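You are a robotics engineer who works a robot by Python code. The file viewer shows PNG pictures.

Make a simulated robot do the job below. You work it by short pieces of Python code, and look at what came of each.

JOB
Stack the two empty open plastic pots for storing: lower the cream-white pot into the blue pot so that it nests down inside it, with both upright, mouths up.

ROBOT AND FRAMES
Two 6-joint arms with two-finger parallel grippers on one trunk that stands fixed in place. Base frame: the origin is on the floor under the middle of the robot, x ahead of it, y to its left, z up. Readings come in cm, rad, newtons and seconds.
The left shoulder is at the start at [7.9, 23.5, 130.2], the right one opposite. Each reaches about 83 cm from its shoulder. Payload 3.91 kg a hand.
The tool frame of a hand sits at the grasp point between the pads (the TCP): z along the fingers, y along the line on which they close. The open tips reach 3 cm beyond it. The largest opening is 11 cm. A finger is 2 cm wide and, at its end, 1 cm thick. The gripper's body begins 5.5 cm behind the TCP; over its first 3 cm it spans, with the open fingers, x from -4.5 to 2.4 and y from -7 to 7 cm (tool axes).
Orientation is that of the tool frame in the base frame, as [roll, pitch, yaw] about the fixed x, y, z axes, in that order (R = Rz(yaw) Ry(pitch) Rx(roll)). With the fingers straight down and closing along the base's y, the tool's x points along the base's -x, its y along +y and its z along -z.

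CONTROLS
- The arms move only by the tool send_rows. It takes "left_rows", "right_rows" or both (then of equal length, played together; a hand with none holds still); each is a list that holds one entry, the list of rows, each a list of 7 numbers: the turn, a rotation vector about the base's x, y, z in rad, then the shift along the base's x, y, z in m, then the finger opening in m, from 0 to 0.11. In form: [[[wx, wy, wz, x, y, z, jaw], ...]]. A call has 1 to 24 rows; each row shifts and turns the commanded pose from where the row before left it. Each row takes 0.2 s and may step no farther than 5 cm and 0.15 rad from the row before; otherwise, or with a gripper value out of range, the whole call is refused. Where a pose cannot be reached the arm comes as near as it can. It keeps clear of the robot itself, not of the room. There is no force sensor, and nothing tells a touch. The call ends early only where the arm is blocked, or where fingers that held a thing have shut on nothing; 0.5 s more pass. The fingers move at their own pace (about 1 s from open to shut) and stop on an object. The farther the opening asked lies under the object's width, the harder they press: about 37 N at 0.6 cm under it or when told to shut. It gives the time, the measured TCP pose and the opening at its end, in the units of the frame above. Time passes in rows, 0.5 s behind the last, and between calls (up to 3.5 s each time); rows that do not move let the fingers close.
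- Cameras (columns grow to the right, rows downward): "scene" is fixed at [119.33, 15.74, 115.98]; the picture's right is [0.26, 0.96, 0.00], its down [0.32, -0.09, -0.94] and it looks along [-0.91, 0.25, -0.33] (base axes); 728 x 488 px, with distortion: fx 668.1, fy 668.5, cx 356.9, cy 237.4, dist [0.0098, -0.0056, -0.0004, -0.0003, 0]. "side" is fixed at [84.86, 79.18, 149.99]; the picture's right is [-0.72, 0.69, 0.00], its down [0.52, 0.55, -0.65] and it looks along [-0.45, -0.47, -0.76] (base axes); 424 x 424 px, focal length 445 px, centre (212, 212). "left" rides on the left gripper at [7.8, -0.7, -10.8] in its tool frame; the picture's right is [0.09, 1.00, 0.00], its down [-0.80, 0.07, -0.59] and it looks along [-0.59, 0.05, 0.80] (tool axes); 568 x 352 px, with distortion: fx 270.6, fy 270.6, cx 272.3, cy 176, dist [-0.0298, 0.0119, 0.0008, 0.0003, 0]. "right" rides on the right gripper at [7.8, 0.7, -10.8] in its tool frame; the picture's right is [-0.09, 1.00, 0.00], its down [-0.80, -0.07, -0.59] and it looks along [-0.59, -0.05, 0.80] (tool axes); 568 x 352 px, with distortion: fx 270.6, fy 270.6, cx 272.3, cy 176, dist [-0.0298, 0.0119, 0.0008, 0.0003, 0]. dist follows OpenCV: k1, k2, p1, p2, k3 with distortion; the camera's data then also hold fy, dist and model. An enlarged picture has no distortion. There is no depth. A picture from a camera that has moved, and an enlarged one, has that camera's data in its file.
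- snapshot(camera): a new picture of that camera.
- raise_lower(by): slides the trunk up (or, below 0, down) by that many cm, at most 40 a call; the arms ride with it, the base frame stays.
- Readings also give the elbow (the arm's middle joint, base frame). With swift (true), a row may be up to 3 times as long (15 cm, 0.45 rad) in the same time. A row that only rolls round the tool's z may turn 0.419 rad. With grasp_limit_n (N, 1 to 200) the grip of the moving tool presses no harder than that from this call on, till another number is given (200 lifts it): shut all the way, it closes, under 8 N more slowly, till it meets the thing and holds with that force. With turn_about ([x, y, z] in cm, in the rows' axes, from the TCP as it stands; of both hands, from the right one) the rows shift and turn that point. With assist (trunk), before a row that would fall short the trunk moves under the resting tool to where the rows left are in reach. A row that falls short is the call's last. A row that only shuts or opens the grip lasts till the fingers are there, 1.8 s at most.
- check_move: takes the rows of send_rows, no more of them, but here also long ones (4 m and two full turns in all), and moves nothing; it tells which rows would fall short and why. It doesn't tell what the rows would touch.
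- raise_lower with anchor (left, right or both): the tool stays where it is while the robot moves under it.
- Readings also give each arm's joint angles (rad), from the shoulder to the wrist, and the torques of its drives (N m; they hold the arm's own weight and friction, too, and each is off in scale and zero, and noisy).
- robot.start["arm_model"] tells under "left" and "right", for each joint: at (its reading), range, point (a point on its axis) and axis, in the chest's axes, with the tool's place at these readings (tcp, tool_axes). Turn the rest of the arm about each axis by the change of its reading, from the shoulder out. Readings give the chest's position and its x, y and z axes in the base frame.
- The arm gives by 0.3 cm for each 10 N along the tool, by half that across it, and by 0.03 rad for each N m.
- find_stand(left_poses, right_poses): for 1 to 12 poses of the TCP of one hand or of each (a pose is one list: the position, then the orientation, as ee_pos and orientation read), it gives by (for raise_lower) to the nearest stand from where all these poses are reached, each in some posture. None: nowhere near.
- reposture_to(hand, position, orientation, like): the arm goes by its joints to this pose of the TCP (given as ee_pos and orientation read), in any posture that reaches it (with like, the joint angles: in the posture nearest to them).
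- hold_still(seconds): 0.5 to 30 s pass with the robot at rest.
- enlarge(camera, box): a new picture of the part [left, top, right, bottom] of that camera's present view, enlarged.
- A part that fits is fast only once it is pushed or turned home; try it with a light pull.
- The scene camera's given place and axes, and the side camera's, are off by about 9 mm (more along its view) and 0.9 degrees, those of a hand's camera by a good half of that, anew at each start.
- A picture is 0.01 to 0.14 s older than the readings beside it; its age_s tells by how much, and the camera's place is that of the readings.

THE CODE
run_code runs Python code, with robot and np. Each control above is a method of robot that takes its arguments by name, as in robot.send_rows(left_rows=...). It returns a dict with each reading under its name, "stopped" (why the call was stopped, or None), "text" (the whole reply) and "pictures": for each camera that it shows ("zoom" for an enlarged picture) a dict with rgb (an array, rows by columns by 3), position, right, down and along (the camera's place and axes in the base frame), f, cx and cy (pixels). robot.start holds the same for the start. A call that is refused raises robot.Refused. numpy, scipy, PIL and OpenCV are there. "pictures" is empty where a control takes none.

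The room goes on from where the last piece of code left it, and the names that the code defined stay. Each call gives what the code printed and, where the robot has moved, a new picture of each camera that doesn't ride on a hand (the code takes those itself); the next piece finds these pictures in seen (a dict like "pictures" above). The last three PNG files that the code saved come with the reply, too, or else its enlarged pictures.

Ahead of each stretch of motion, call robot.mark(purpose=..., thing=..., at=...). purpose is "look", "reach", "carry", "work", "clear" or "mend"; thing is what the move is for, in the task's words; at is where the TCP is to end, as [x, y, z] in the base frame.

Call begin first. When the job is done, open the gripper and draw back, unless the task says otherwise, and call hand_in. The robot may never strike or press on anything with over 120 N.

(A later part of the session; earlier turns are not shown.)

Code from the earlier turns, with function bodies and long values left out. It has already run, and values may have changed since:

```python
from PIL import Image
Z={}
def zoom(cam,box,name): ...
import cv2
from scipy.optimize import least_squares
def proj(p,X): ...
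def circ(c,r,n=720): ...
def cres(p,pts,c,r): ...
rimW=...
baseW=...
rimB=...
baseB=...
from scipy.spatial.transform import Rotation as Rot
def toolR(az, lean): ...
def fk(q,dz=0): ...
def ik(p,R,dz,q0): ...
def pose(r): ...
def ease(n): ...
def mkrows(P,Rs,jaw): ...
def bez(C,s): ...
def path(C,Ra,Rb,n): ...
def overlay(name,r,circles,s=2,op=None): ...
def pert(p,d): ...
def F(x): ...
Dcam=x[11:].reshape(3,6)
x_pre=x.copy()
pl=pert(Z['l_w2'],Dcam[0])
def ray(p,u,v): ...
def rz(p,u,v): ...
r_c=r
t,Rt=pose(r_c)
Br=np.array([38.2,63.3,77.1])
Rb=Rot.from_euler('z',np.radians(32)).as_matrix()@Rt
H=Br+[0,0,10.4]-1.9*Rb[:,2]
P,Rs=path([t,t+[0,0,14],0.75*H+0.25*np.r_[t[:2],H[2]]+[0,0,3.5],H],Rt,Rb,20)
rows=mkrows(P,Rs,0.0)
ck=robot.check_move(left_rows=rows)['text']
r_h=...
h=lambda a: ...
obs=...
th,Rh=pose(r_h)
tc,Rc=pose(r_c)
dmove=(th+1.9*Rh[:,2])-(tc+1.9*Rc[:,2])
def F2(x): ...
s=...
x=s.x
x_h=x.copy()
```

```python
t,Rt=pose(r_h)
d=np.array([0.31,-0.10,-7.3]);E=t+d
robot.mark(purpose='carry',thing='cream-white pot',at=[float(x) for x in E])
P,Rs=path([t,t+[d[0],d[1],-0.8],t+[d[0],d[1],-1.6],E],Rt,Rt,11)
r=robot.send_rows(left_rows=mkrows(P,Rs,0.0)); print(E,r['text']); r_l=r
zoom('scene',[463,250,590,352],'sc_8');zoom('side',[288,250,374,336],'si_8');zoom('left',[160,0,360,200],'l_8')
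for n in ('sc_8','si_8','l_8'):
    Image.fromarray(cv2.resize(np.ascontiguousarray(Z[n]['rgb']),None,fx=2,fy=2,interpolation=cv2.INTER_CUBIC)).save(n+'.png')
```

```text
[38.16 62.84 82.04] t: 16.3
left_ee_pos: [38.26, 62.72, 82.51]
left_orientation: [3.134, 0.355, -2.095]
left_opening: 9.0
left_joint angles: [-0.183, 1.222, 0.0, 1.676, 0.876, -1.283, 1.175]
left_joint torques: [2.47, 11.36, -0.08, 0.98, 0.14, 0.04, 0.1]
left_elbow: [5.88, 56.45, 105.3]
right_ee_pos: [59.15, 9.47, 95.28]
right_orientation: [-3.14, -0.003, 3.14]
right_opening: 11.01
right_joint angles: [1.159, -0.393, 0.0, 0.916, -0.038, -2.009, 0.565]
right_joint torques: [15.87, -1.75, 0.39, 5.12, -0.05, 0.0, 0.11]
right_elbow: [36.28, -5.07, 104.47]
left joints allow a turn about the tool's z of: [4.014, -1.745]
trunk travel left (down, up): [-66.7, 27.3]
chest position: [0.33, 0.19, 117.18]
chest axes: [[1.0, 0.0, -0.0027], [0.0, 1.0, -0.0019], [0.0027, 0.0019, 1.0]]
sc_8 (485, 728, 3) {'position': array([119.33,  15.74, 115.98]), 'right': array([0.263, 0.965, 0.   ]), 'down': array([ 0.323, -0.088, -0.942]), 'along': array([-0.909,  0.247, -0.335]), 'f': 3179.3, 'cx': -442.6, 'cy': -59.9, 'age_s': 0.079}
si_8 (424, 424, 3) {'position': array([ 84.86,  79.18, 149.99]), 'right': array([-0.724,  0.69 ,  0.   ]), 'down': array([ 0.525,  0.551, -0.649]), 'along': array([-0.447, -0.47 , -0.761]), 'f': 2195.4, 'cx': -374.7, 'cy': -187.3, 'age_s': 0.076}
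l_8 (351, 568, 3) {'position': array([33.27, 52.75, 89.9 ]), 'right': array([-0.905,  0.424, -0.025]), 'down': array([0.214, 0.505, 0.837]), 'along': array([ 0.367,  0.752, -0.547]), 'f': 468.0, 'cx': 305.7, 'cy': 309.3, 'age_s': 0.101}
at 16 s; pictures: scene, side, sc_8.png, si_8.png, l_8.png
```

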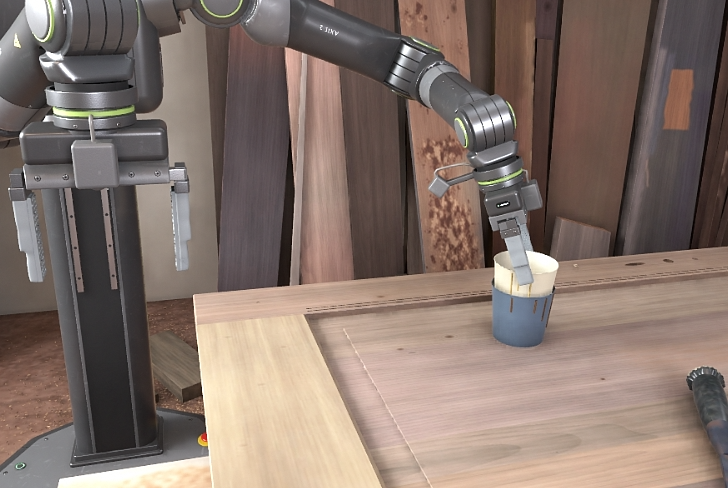

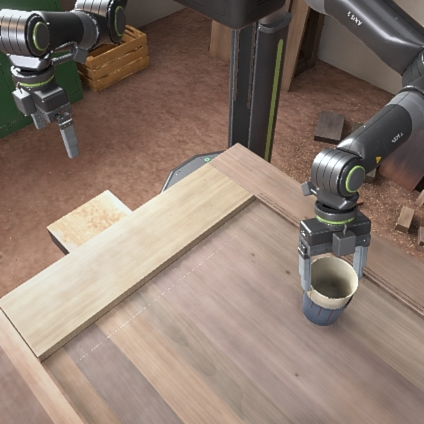

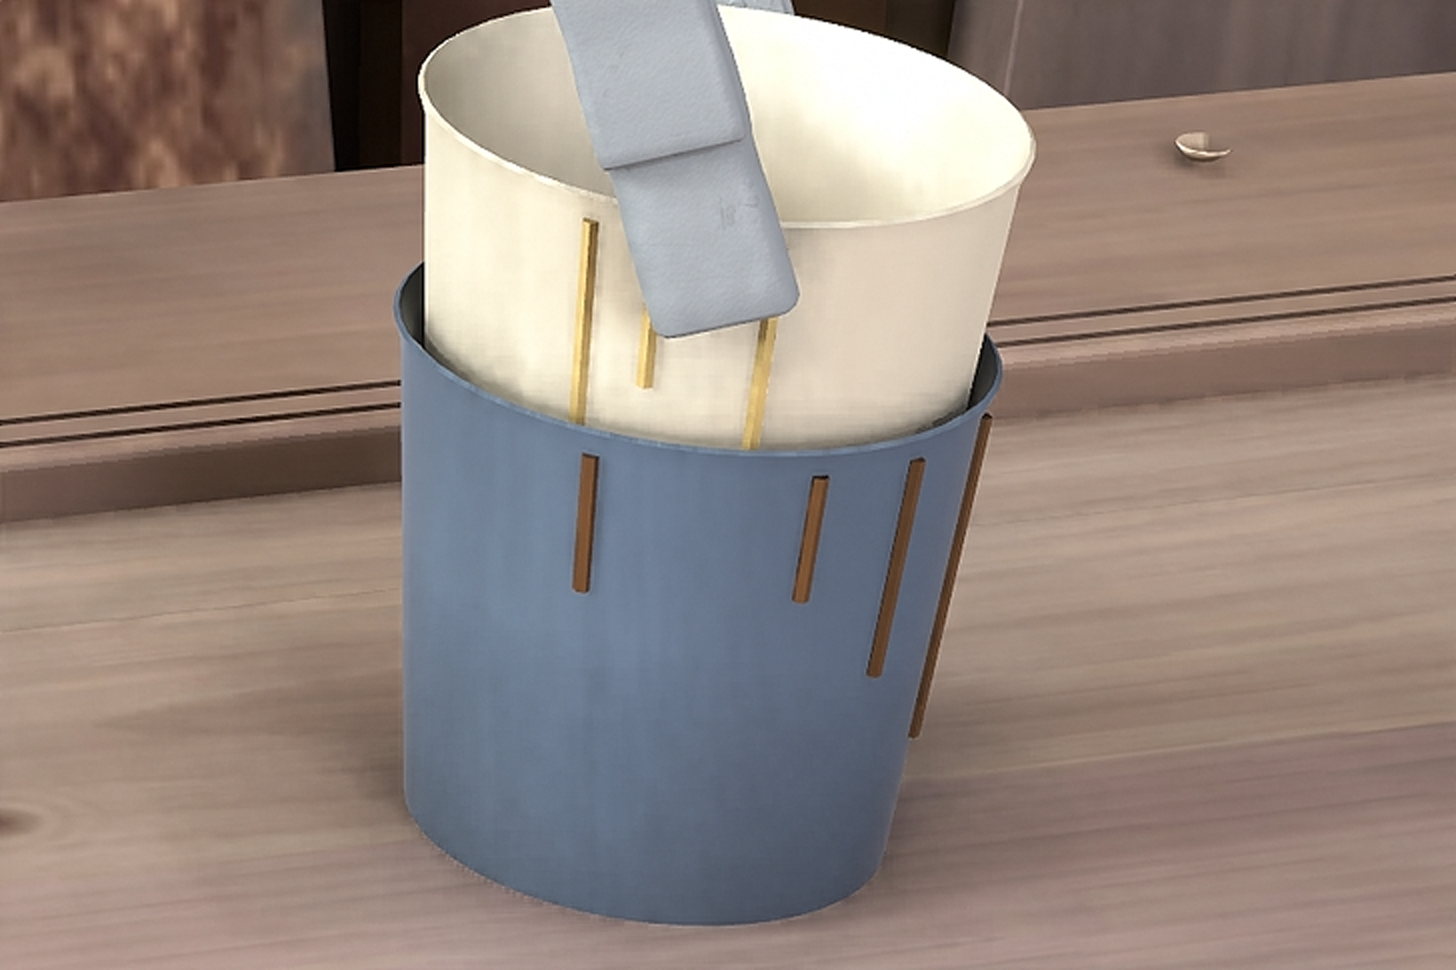

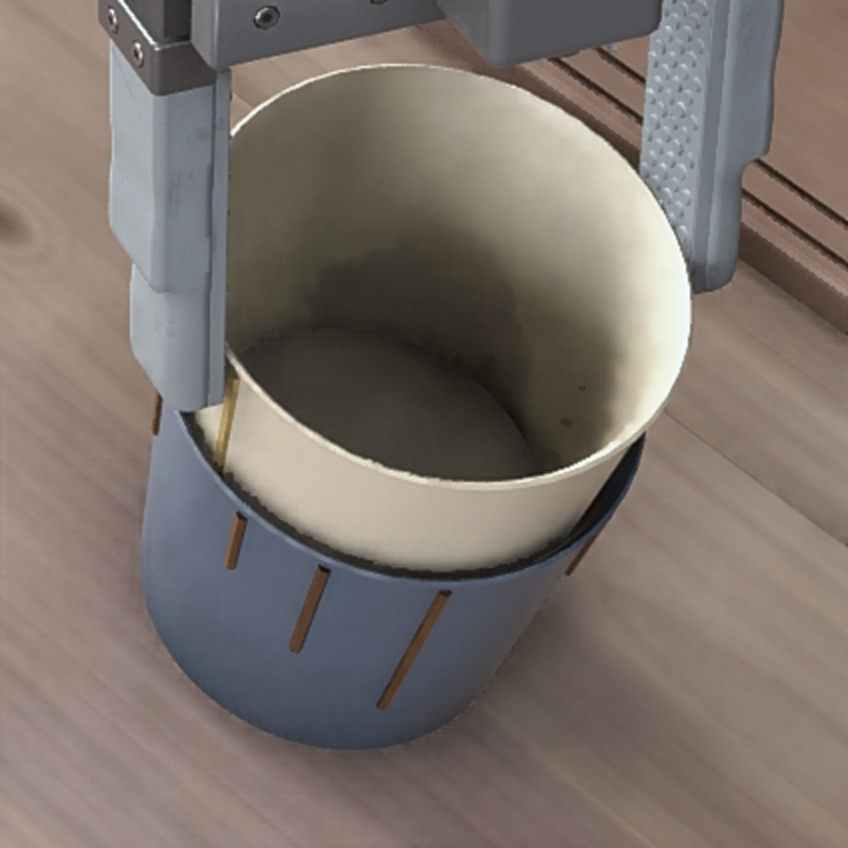

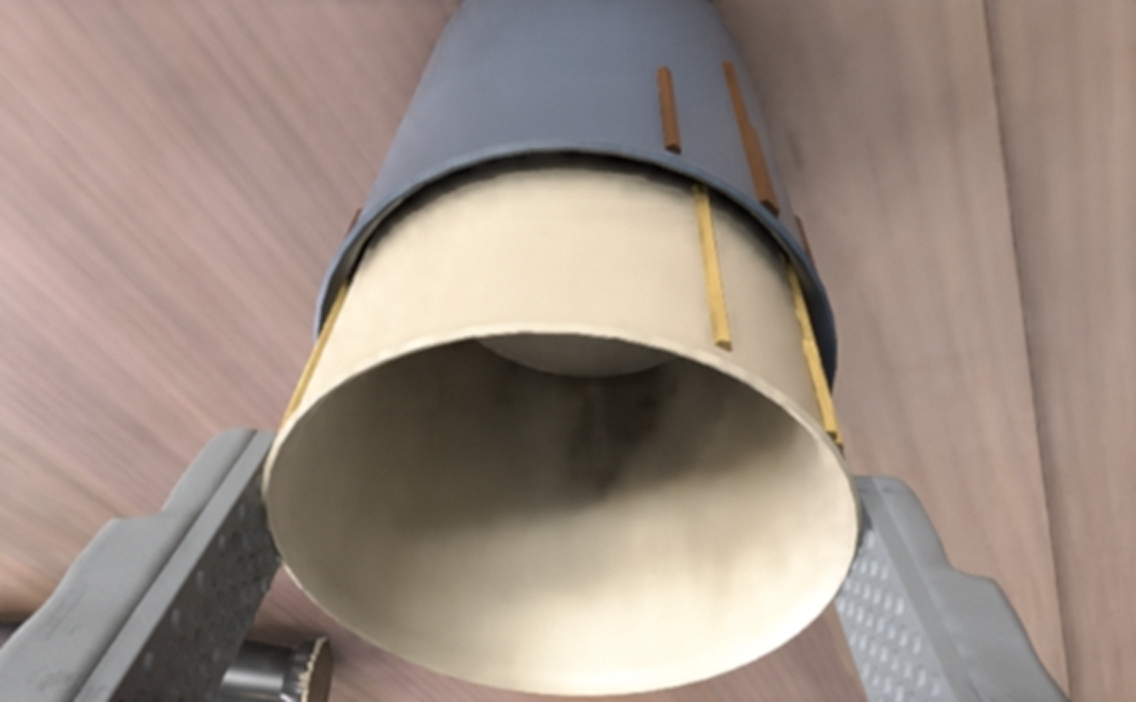

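```python
D=x_h[17:].reshape(3,6)
def circT(c,r,tilt,n=720):
    X=circ([0,0,0],r,n)@Rot.from_rotvec([tilt[0],tilt[1],0]).as_matrix().T
    return X+c
def cresT(p,pts,c,r,tilt):
    uv=proj(p,circT(c,r,tilt)); pts=np.array(pts,float)
    i=np.linalg.norm(pts[:,None]-uv[None],axis=2).argmin(1)
    t=uv[(i+1)%len(uv)]-uv[i-1]; t/=np.linalg.norm(t,axis=1)[:,None]; e=pts-uv[i]
    return e[:,0]*t[:,1]-e[:,1]*t[:,0]
oW=[(1,'sc_8',h([(418,80),(440,44),(490,19),(545,8),(820,20),(920,51),(1000,95),(1036,150),(1000,194),(920,221),(830,229),(580,194),(500,165),(445,128)])),
(2,'si_8',h([(245,119),(310,80),(400,64),(460,71),(560,105),(630,165),(675,235),(692,310),(665,400),(590,464),(480,490),(380,475),(300,433),(245,380)]))]
oB=[(1,'sc_8',h([(394,303),(408,276),(420,353),(480,397),(560,428),(660,449),(760,457),(860,451),(950,428),(1003,371),(995,346)])),
(2,'si_8',h([(190,450),(240,511),(320,560),(440,586),(520,577),(590,540),(640,472)]))]
for nm,o,c0 in(('W',oW,[39,63,81.4]),('B',oB,[39,63,77.7])):
    s=least_squares(lambda u:np.concatenate([cresT(pert(Z[n],D[i]),p,u[:3],4.544,u[3:]) for i,n,p in o]),c0+[0,0]);print(nm,s.x,np.std(s.fun))
# external force estimate from model Jacobian is rough; print lever arms
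print(r_h['left_joint torques'],r_l['left_joint torques'])
zoom('left',[215,25,335,100],'l_9')
```

```text
W [39.07  62.896 81.409  0.001  0.016] 0.6206022354626181
B [38.954 62.929 77.68   0.01   0.003] 0.6599963558293235
[5.26, 14.91, -0.07, 0.25, -0.37, 0.02, 0.16] [2.47, 11.36, -0.08, 0.98, 0.14, 0.04, 0.1]
l_9 (351, 568, 3) {'position': array([33.27, 52.75, 89.9 ]), 'right': array([-0.905,  0.424, -0.025]), 'down': array([0.214, 0.505, 0.837]), 'along': array([ 0.367,  0.752, -0.547]), 'f': 1243.1, 'cx': 271.5, 'cy': 701.1, 'age_s': 0.101}
at 16 s; pictures: l_9.png
```

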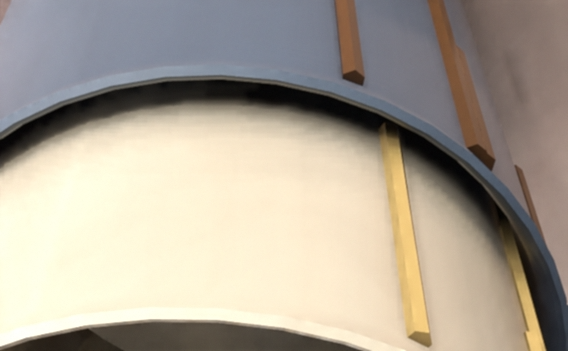

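```python
from scipy.optimize import brentq
def hit(p,u,v,c,extra=0.1):
    d=ray(p,u,v);k1=((c[:2]-p['position'][:2])@d[:2])/(d[:2]@d[:2])
    def f(k):
        X=p['position']+k*d;return np.linalg.norm(X[:2]-c[:2])-(4.48-0.089*(c[2]-X[2])+extra)
    k=brentq(f,0,k1) if f(k1)<0 else k1
    X=p['position']+k*d-c;return 'depth %.2f az %.0f r %.2f'%(-X[2],np.degrees(np.arctan2(X[1],X[0])),np.hypot(X[0],X[1]))
c=x_h[:3]
for i,n,pts in((0,'l_7',[(698,180),(776,227),(375,213)]),(1,'sc_7',[(588,616),(671,426),(772,618)]),(2,'si_7',[(223,457)])):
    for u,v in pts: print(n,u,v,hit(pert(Z[n],D[i]),u/2,v/2,c))
c=x_pre[:3]
for u,v in[(722,93),(797,150),(411,143)]: print(hit(pl,u/2,v/2,c))
zoom('left',[290,40,360,130],'l_10');zoom('left',[175,55,235,135],'l_11')
```

```text
l_7 698 180 depth 4.16 az -143 r 4.21
l_7 776 227 depth 5.10 az -171 r 4.13
l_7 375 213 depth 4.98 az -64 r 4.14
sc_7 588 616 depth 5.90 az -52 r 4.05
sc_7 671 426 depth 2.87 az -40 r 4.32
sc_7 772 618 depth 5.55 az -18 r 4.09
si_7 223 457 depth 5.37 az -15 r 4.10
depth 4.10 az -174 r 4.21
depth 7.08 az 140 r 3.95
depth 6.82 az -78 r 4.00
l_10 (351, 568, 3) {'position': array([33.27, 52.75, 89.9 ]), 'right': array([-0.905,  0.424, -0.025]), 'down': array([0.214, 0.505, 0.837]), 'along': array([ 0.367,  0.752, -0.547]), 'f': 1038.9, 'cx': 79.9, 'cy': 527.7, 'age_s': 0.101}
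l_11 (351, 568, 3) {'position': array([33.27, 52.75, 89.9 ]), 'right': array([-0.905,  0.424, -0.025]), 'down': array([0.214, 0.505, 0.837]), 'along': array([ 0.367,  0.752, -0.547]), 'f': 1169.1, 'cx': 577.0, 'cy': 528.3, 'age_s': 0.101}
at 16 s; pictures: l_10.png, l_11.png
```

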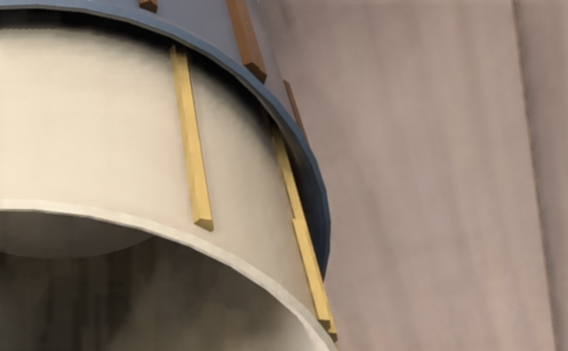

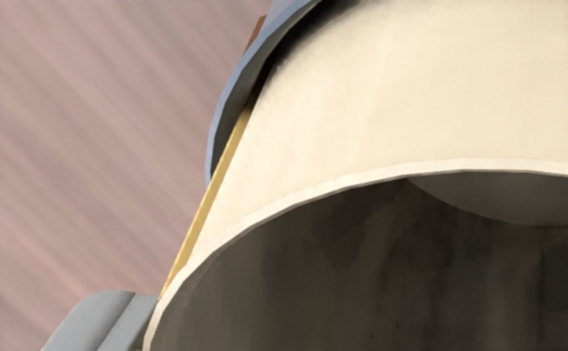

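```python
t,Rt=pose(r_l)
OUT=t+np.array([-2.5,-6.0,11.0])
robot.mark(purpose='clear',thing='cream-white pot',at=[float(x) for x in OUT])
r=robot.send_rows(left_rows=[[[0,0,0,0,0,0,0.11]]]); print(r['text']); r_o=r
zoom('scene',[463,250,590,352],'sc_9');zoom('side',[288,250,374,336],'si_9')
for n in ('sc_9','si_9'):
    Image.fromarray(cv2.resize(np.ascontiguousarray(Z[n]['rgb']),None,fx=2,fy=2,interpolation=cv2.INTER_CUBIC)).save(n+'.png')
t,Rt=pose(r_o)
P,Rs=path([t,t+[0,0,8],OUT],Rt,Rt,8); rows=mkrows(P,Rs,0.11)
print(np.array(P),robot.check_move(left_rows=rows)['text'])
for p in P: print(ik(p,Rt,-13,r['left_joint angles']))
```

```text
t: 17.4
left_ee_pos: [38.23, 62.75, 81.91]
left_orientation: [3.134, 0.354, -2.095]
left_opening: 10.99
left_joint angles: [-0.185, 1.213, 0.0, 1.677, 0.866, -1.281, 1.176]
left_joint torques: [4.31, 15.35, -0.06, 2.14, -0.31, 0.18, 0.11]
left_elbow: [5.86, 56.5, 104.99]
right_ee_pos: [59.17, 9.49, 95.31]
right_orientation: [-3.14, -0.003, 3.14]
right_opening: 11.01
right_joint angles: [1.157, -0.393, 0.0, 0.925, -0.038, -2.014, 0.564]
right_joint torques: [15.09, -1.33, -0.42, 5.26, -0.06, 0.04, -0.01]
right_elbow: [36.31, -5.38, 104.03]
left joints allow a turn about the tool's z of: [4.014, -1.745]
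trunk travel left (down, up): [-66.7, 27.3]
chest position: [0.49, 0.44, 117.18]
chest axes: [[1.0, -0.0001, -0.0034], [0.0001, 1.0, -0.003], [0.0034, 0.003, 1.0]]
sc_9 (485, 728, 3) {'position': array([119.33,  15.74, 115.98]), 'right': array([0.263, 0.965, 0.   ]), 'down': array([ 0.323, -0.088, -0.942]), 'along': array([-0.909,  0.247, -0.335]), 'f': 3179.3, 'cx': -442.6, 'cy': -59.9, 'age_s': 0.092}
si_9 (424, 424, 3) {'position': array([ 84.86,  79.18, 149.99]), 'right': array([-0.724,  0.69 ,  0.   ]), 'down': array([ 0.525,  0.551, -0.649]), 'along': array([-0.447, -0.47 , -0.761]), 'f': 2195.4, 'cx': -374.7, 'cy': -187.3, 'age_s': 0.089}
[[38.23  62.75  81.91 ]
 [38.227 62.743 82.444]
 [38.186 62.643 83.962]
 [38.021 62.239 86.194]
 [37.64  61.309 88.679]
 [37.051 59.872 90.863]
 [36.414 58.316 92.395]
 [35.936 57.149 93.244]
 [35.76  56.72  93.51 ]] left hand would fall short: row 6, 7, 8 (row 6: the arm can't take that pose from this posture; short by 0.6 cm and 0.0 rad; the last pose is in reach with the trunk moved by 5.0 cm; with assist the robot looks for a place from which the rows are in reach)
(array([-0.16 ,  1.189,  0.   ,  1.649,  0.854, -1.294,  1.147]), np.float64(9.402341701592447e-11))
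(array([-0.164,  1.206,  0.   ,  1.658,  0.869, -1.295,  1.155]), np.float64(4.918819081112025e-11))
(array([-0.177,  1.256,  0.   ,  1.686,  0.91 , -1.296,  1.182]), np.float64(2.9898950709145814e-14))
(array([-0.204,  1.338,  0.   ,  1.733,  0.975, -1.288,  1.232]), np.float64(8.524027900172527e-15))
(array([-0.253,  1.45 ,  0.   ,  1.8  ,  1.054, -1.256,  1.309]), np.float64(3.5109290429925965e-14))
(array([-0.334,  1.594,  0.   ,  1.877,  1.136, -1.181,  1.414]), np.float64(7.42104134311545e-13))
(array([-0.525,  1.854,  0.   ,  1.942,  1.238, -0.951,  1.577]), np.float64(4.699453586688413e-13))
(array([-0.507,  1.869,  0.   ,  1.985,  1.236, -0.99 ,  1.62 ]), np.float64(0.5036141246582744))
(array([-0.497,  1.869,  0.   ,  2.001,  1.233, -1.009,  1.634]), np.float64(0.6544909820258693))
at 17 s; pictures: scene, side, sc_9.png, si_9.png
```

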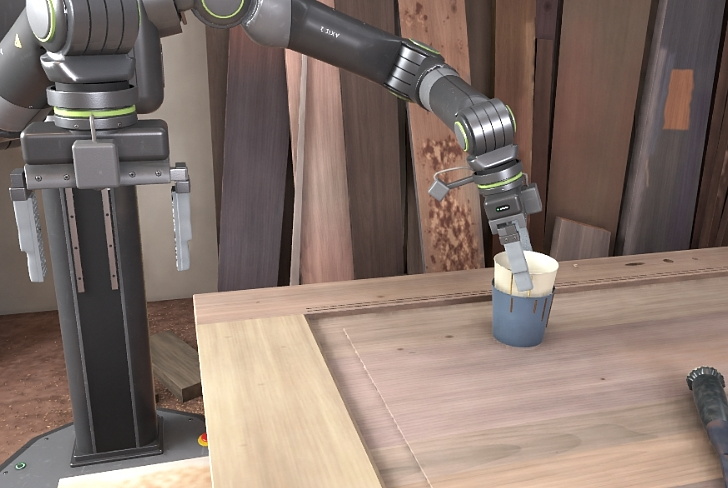

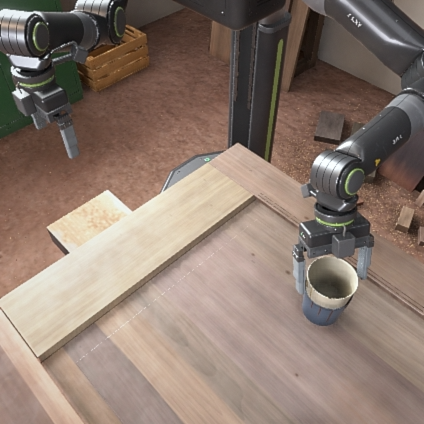

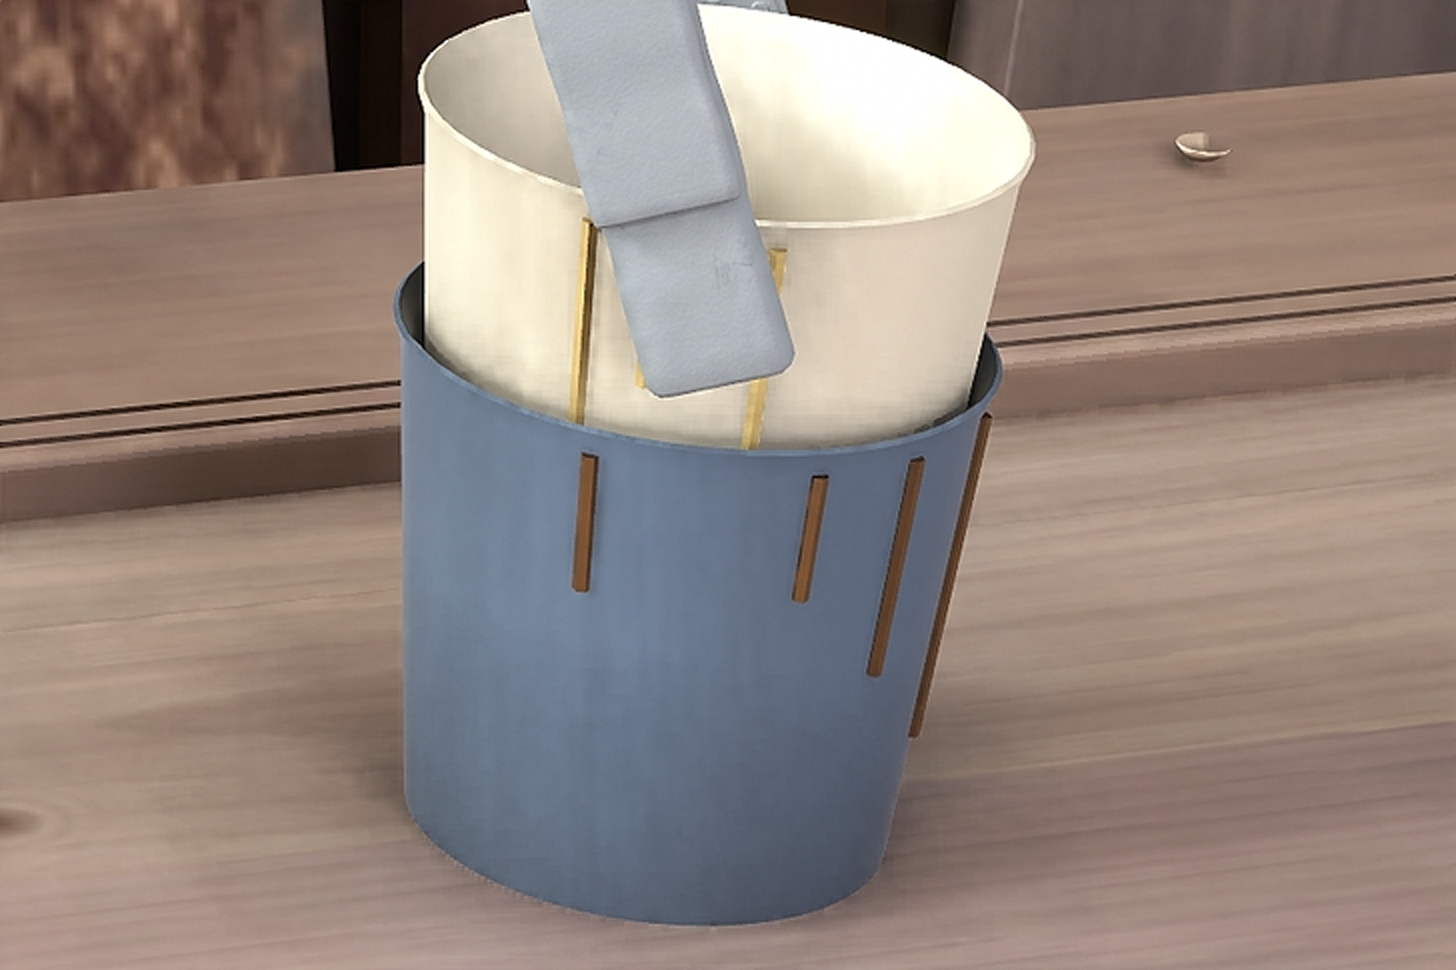

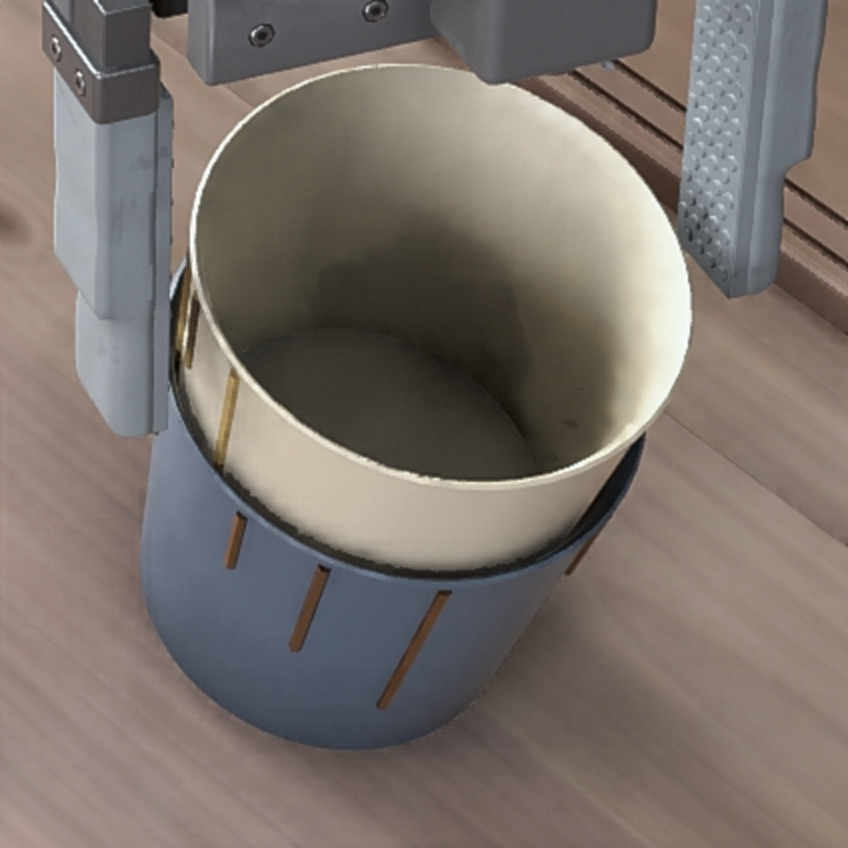

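```python
OUT=t+np.array([2.0,-11.0,11.5])
P,Rs=path([t,t+[0,0,9],OUT],Rt,Rt,9); rows=mkrows(P,Rs,0.11)
ck=robot.check_move(left_rows=rows)['text'];print(np.array(P),ck)
if 'every row' in ck:
    robot.mark(purpose='clear',thing='cream-white pot',at=[float(x) for x in OUT])
    r=robot.send_rows(left_rows=rows);print(r['text'])
    zoom('scene',[450,235,600,360],'sc_e');zoom('side',[283,245,379,341],'si_e')
```

```text
[[38.23  62.75  81.91 ]
 [38.232 62.74  82.44 ]
 [38.258 62.595 83.957]
 [38.369 61.985 86.206]
 [38.63  60.549 88.661]
 [39.033 58.333 90.706]
 [39.482 55.864 92.083]
 [39.874 53.705 92.887]
 [40.138 52.258 93.29 ]
 [40.23  51.75  93.41 ]] every row is in reach
t: 19.8
left_ee_pos: [40.1, 51.68, 93.44]
left_orientation: [3.134, 0.354, -2.095]
left_opening: 10.99
left_joint angles: [0.01, 1.312, 0.0, 2.07, 0.986, -1.688, 1.492]
left_joint torques: [5.76, 13.99, -0.07, 1.29, -0.41, 0.01, 0.11]
left_elbow: [10.2, 57.19, 108.43]
right_ee_pos: [59.18, 9.52, 95.28]
right_orientation: [-3.14, -0.003, 3.14]
right_opening: 11.01
right_joint angles: [1.157, -0.393, 0.0, 0.923, -0.04, -2.014, 0.564]
right_joint torques: [14.94, -1.25, 0.04, 5.37, -0.02, -0.02, -0.05]
right_elbow: [36.03, -5.41, 103.88]
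left joints allow a turn about the tool's z of: [4.363, -1.396]
trunk travel left (down, up): [-66.7, 27.3]
chest position: [0.53, 0.44, 117.19]
chest axes: [[1.0, 0.0, -0.0037], [0.0, 1.0, -0.003], [0.0037, 0.003, 1.0]]
sc_e (485, 728, 3) {'position': array([119.33,  15.74, 115.98]), 'right': array([0.263, 0.965, 0.   ]), 'down': array([ 0.323, -0.088, -0.942]), 'along': array([-0.909,  0.247, -0.335]), 'f': 2595.0, 'cx': -288.7, 'cy': 9.2, 'age_s': 0.102}
si_e (424, 424, 3) {'position': array([ 84.86,  79.18, 149.99]), 'right': array([-0.724,  0.69 ,  0.   ]), 'down': array([ 0.525,  0.551, -0.649]), 'along': array([-0.447, -0.47 , -0.761]), 'f': 1966.7, 'cx': -313.6, 'cy': -145.8, 'age_s': 0.098}
at 20 s; pictures: scene, side, sc_e.png, si_e.png
```

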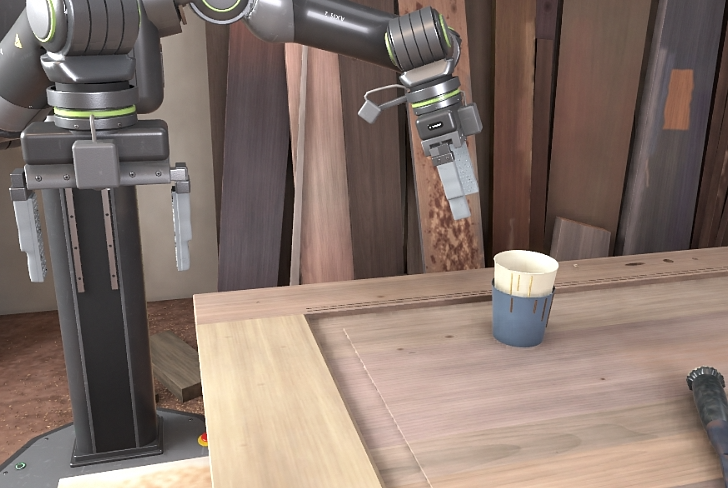

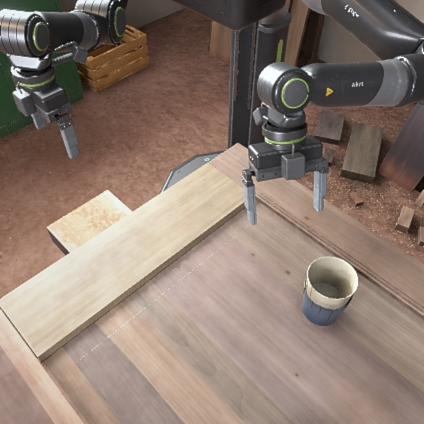

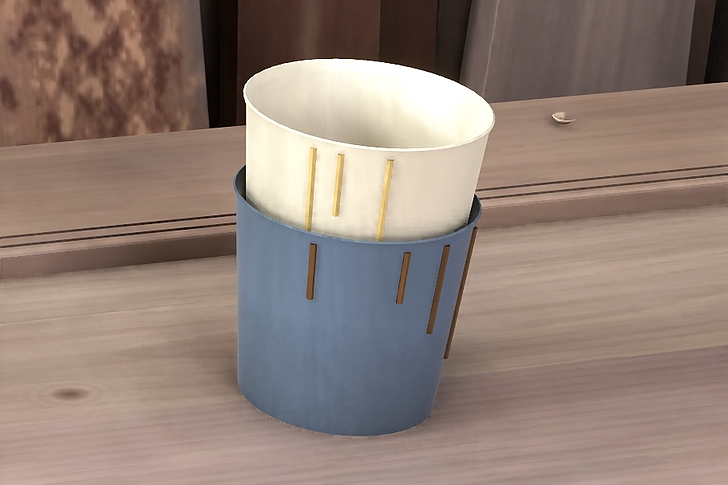

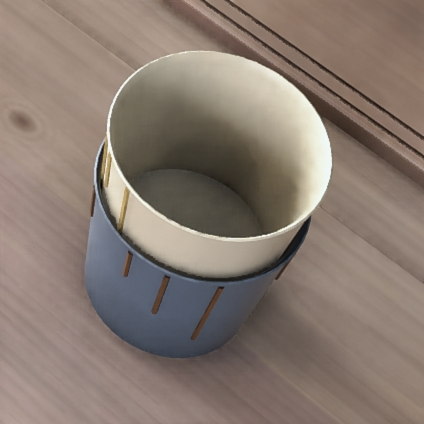

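Request:
hand_in()

```text
Handed in.
```

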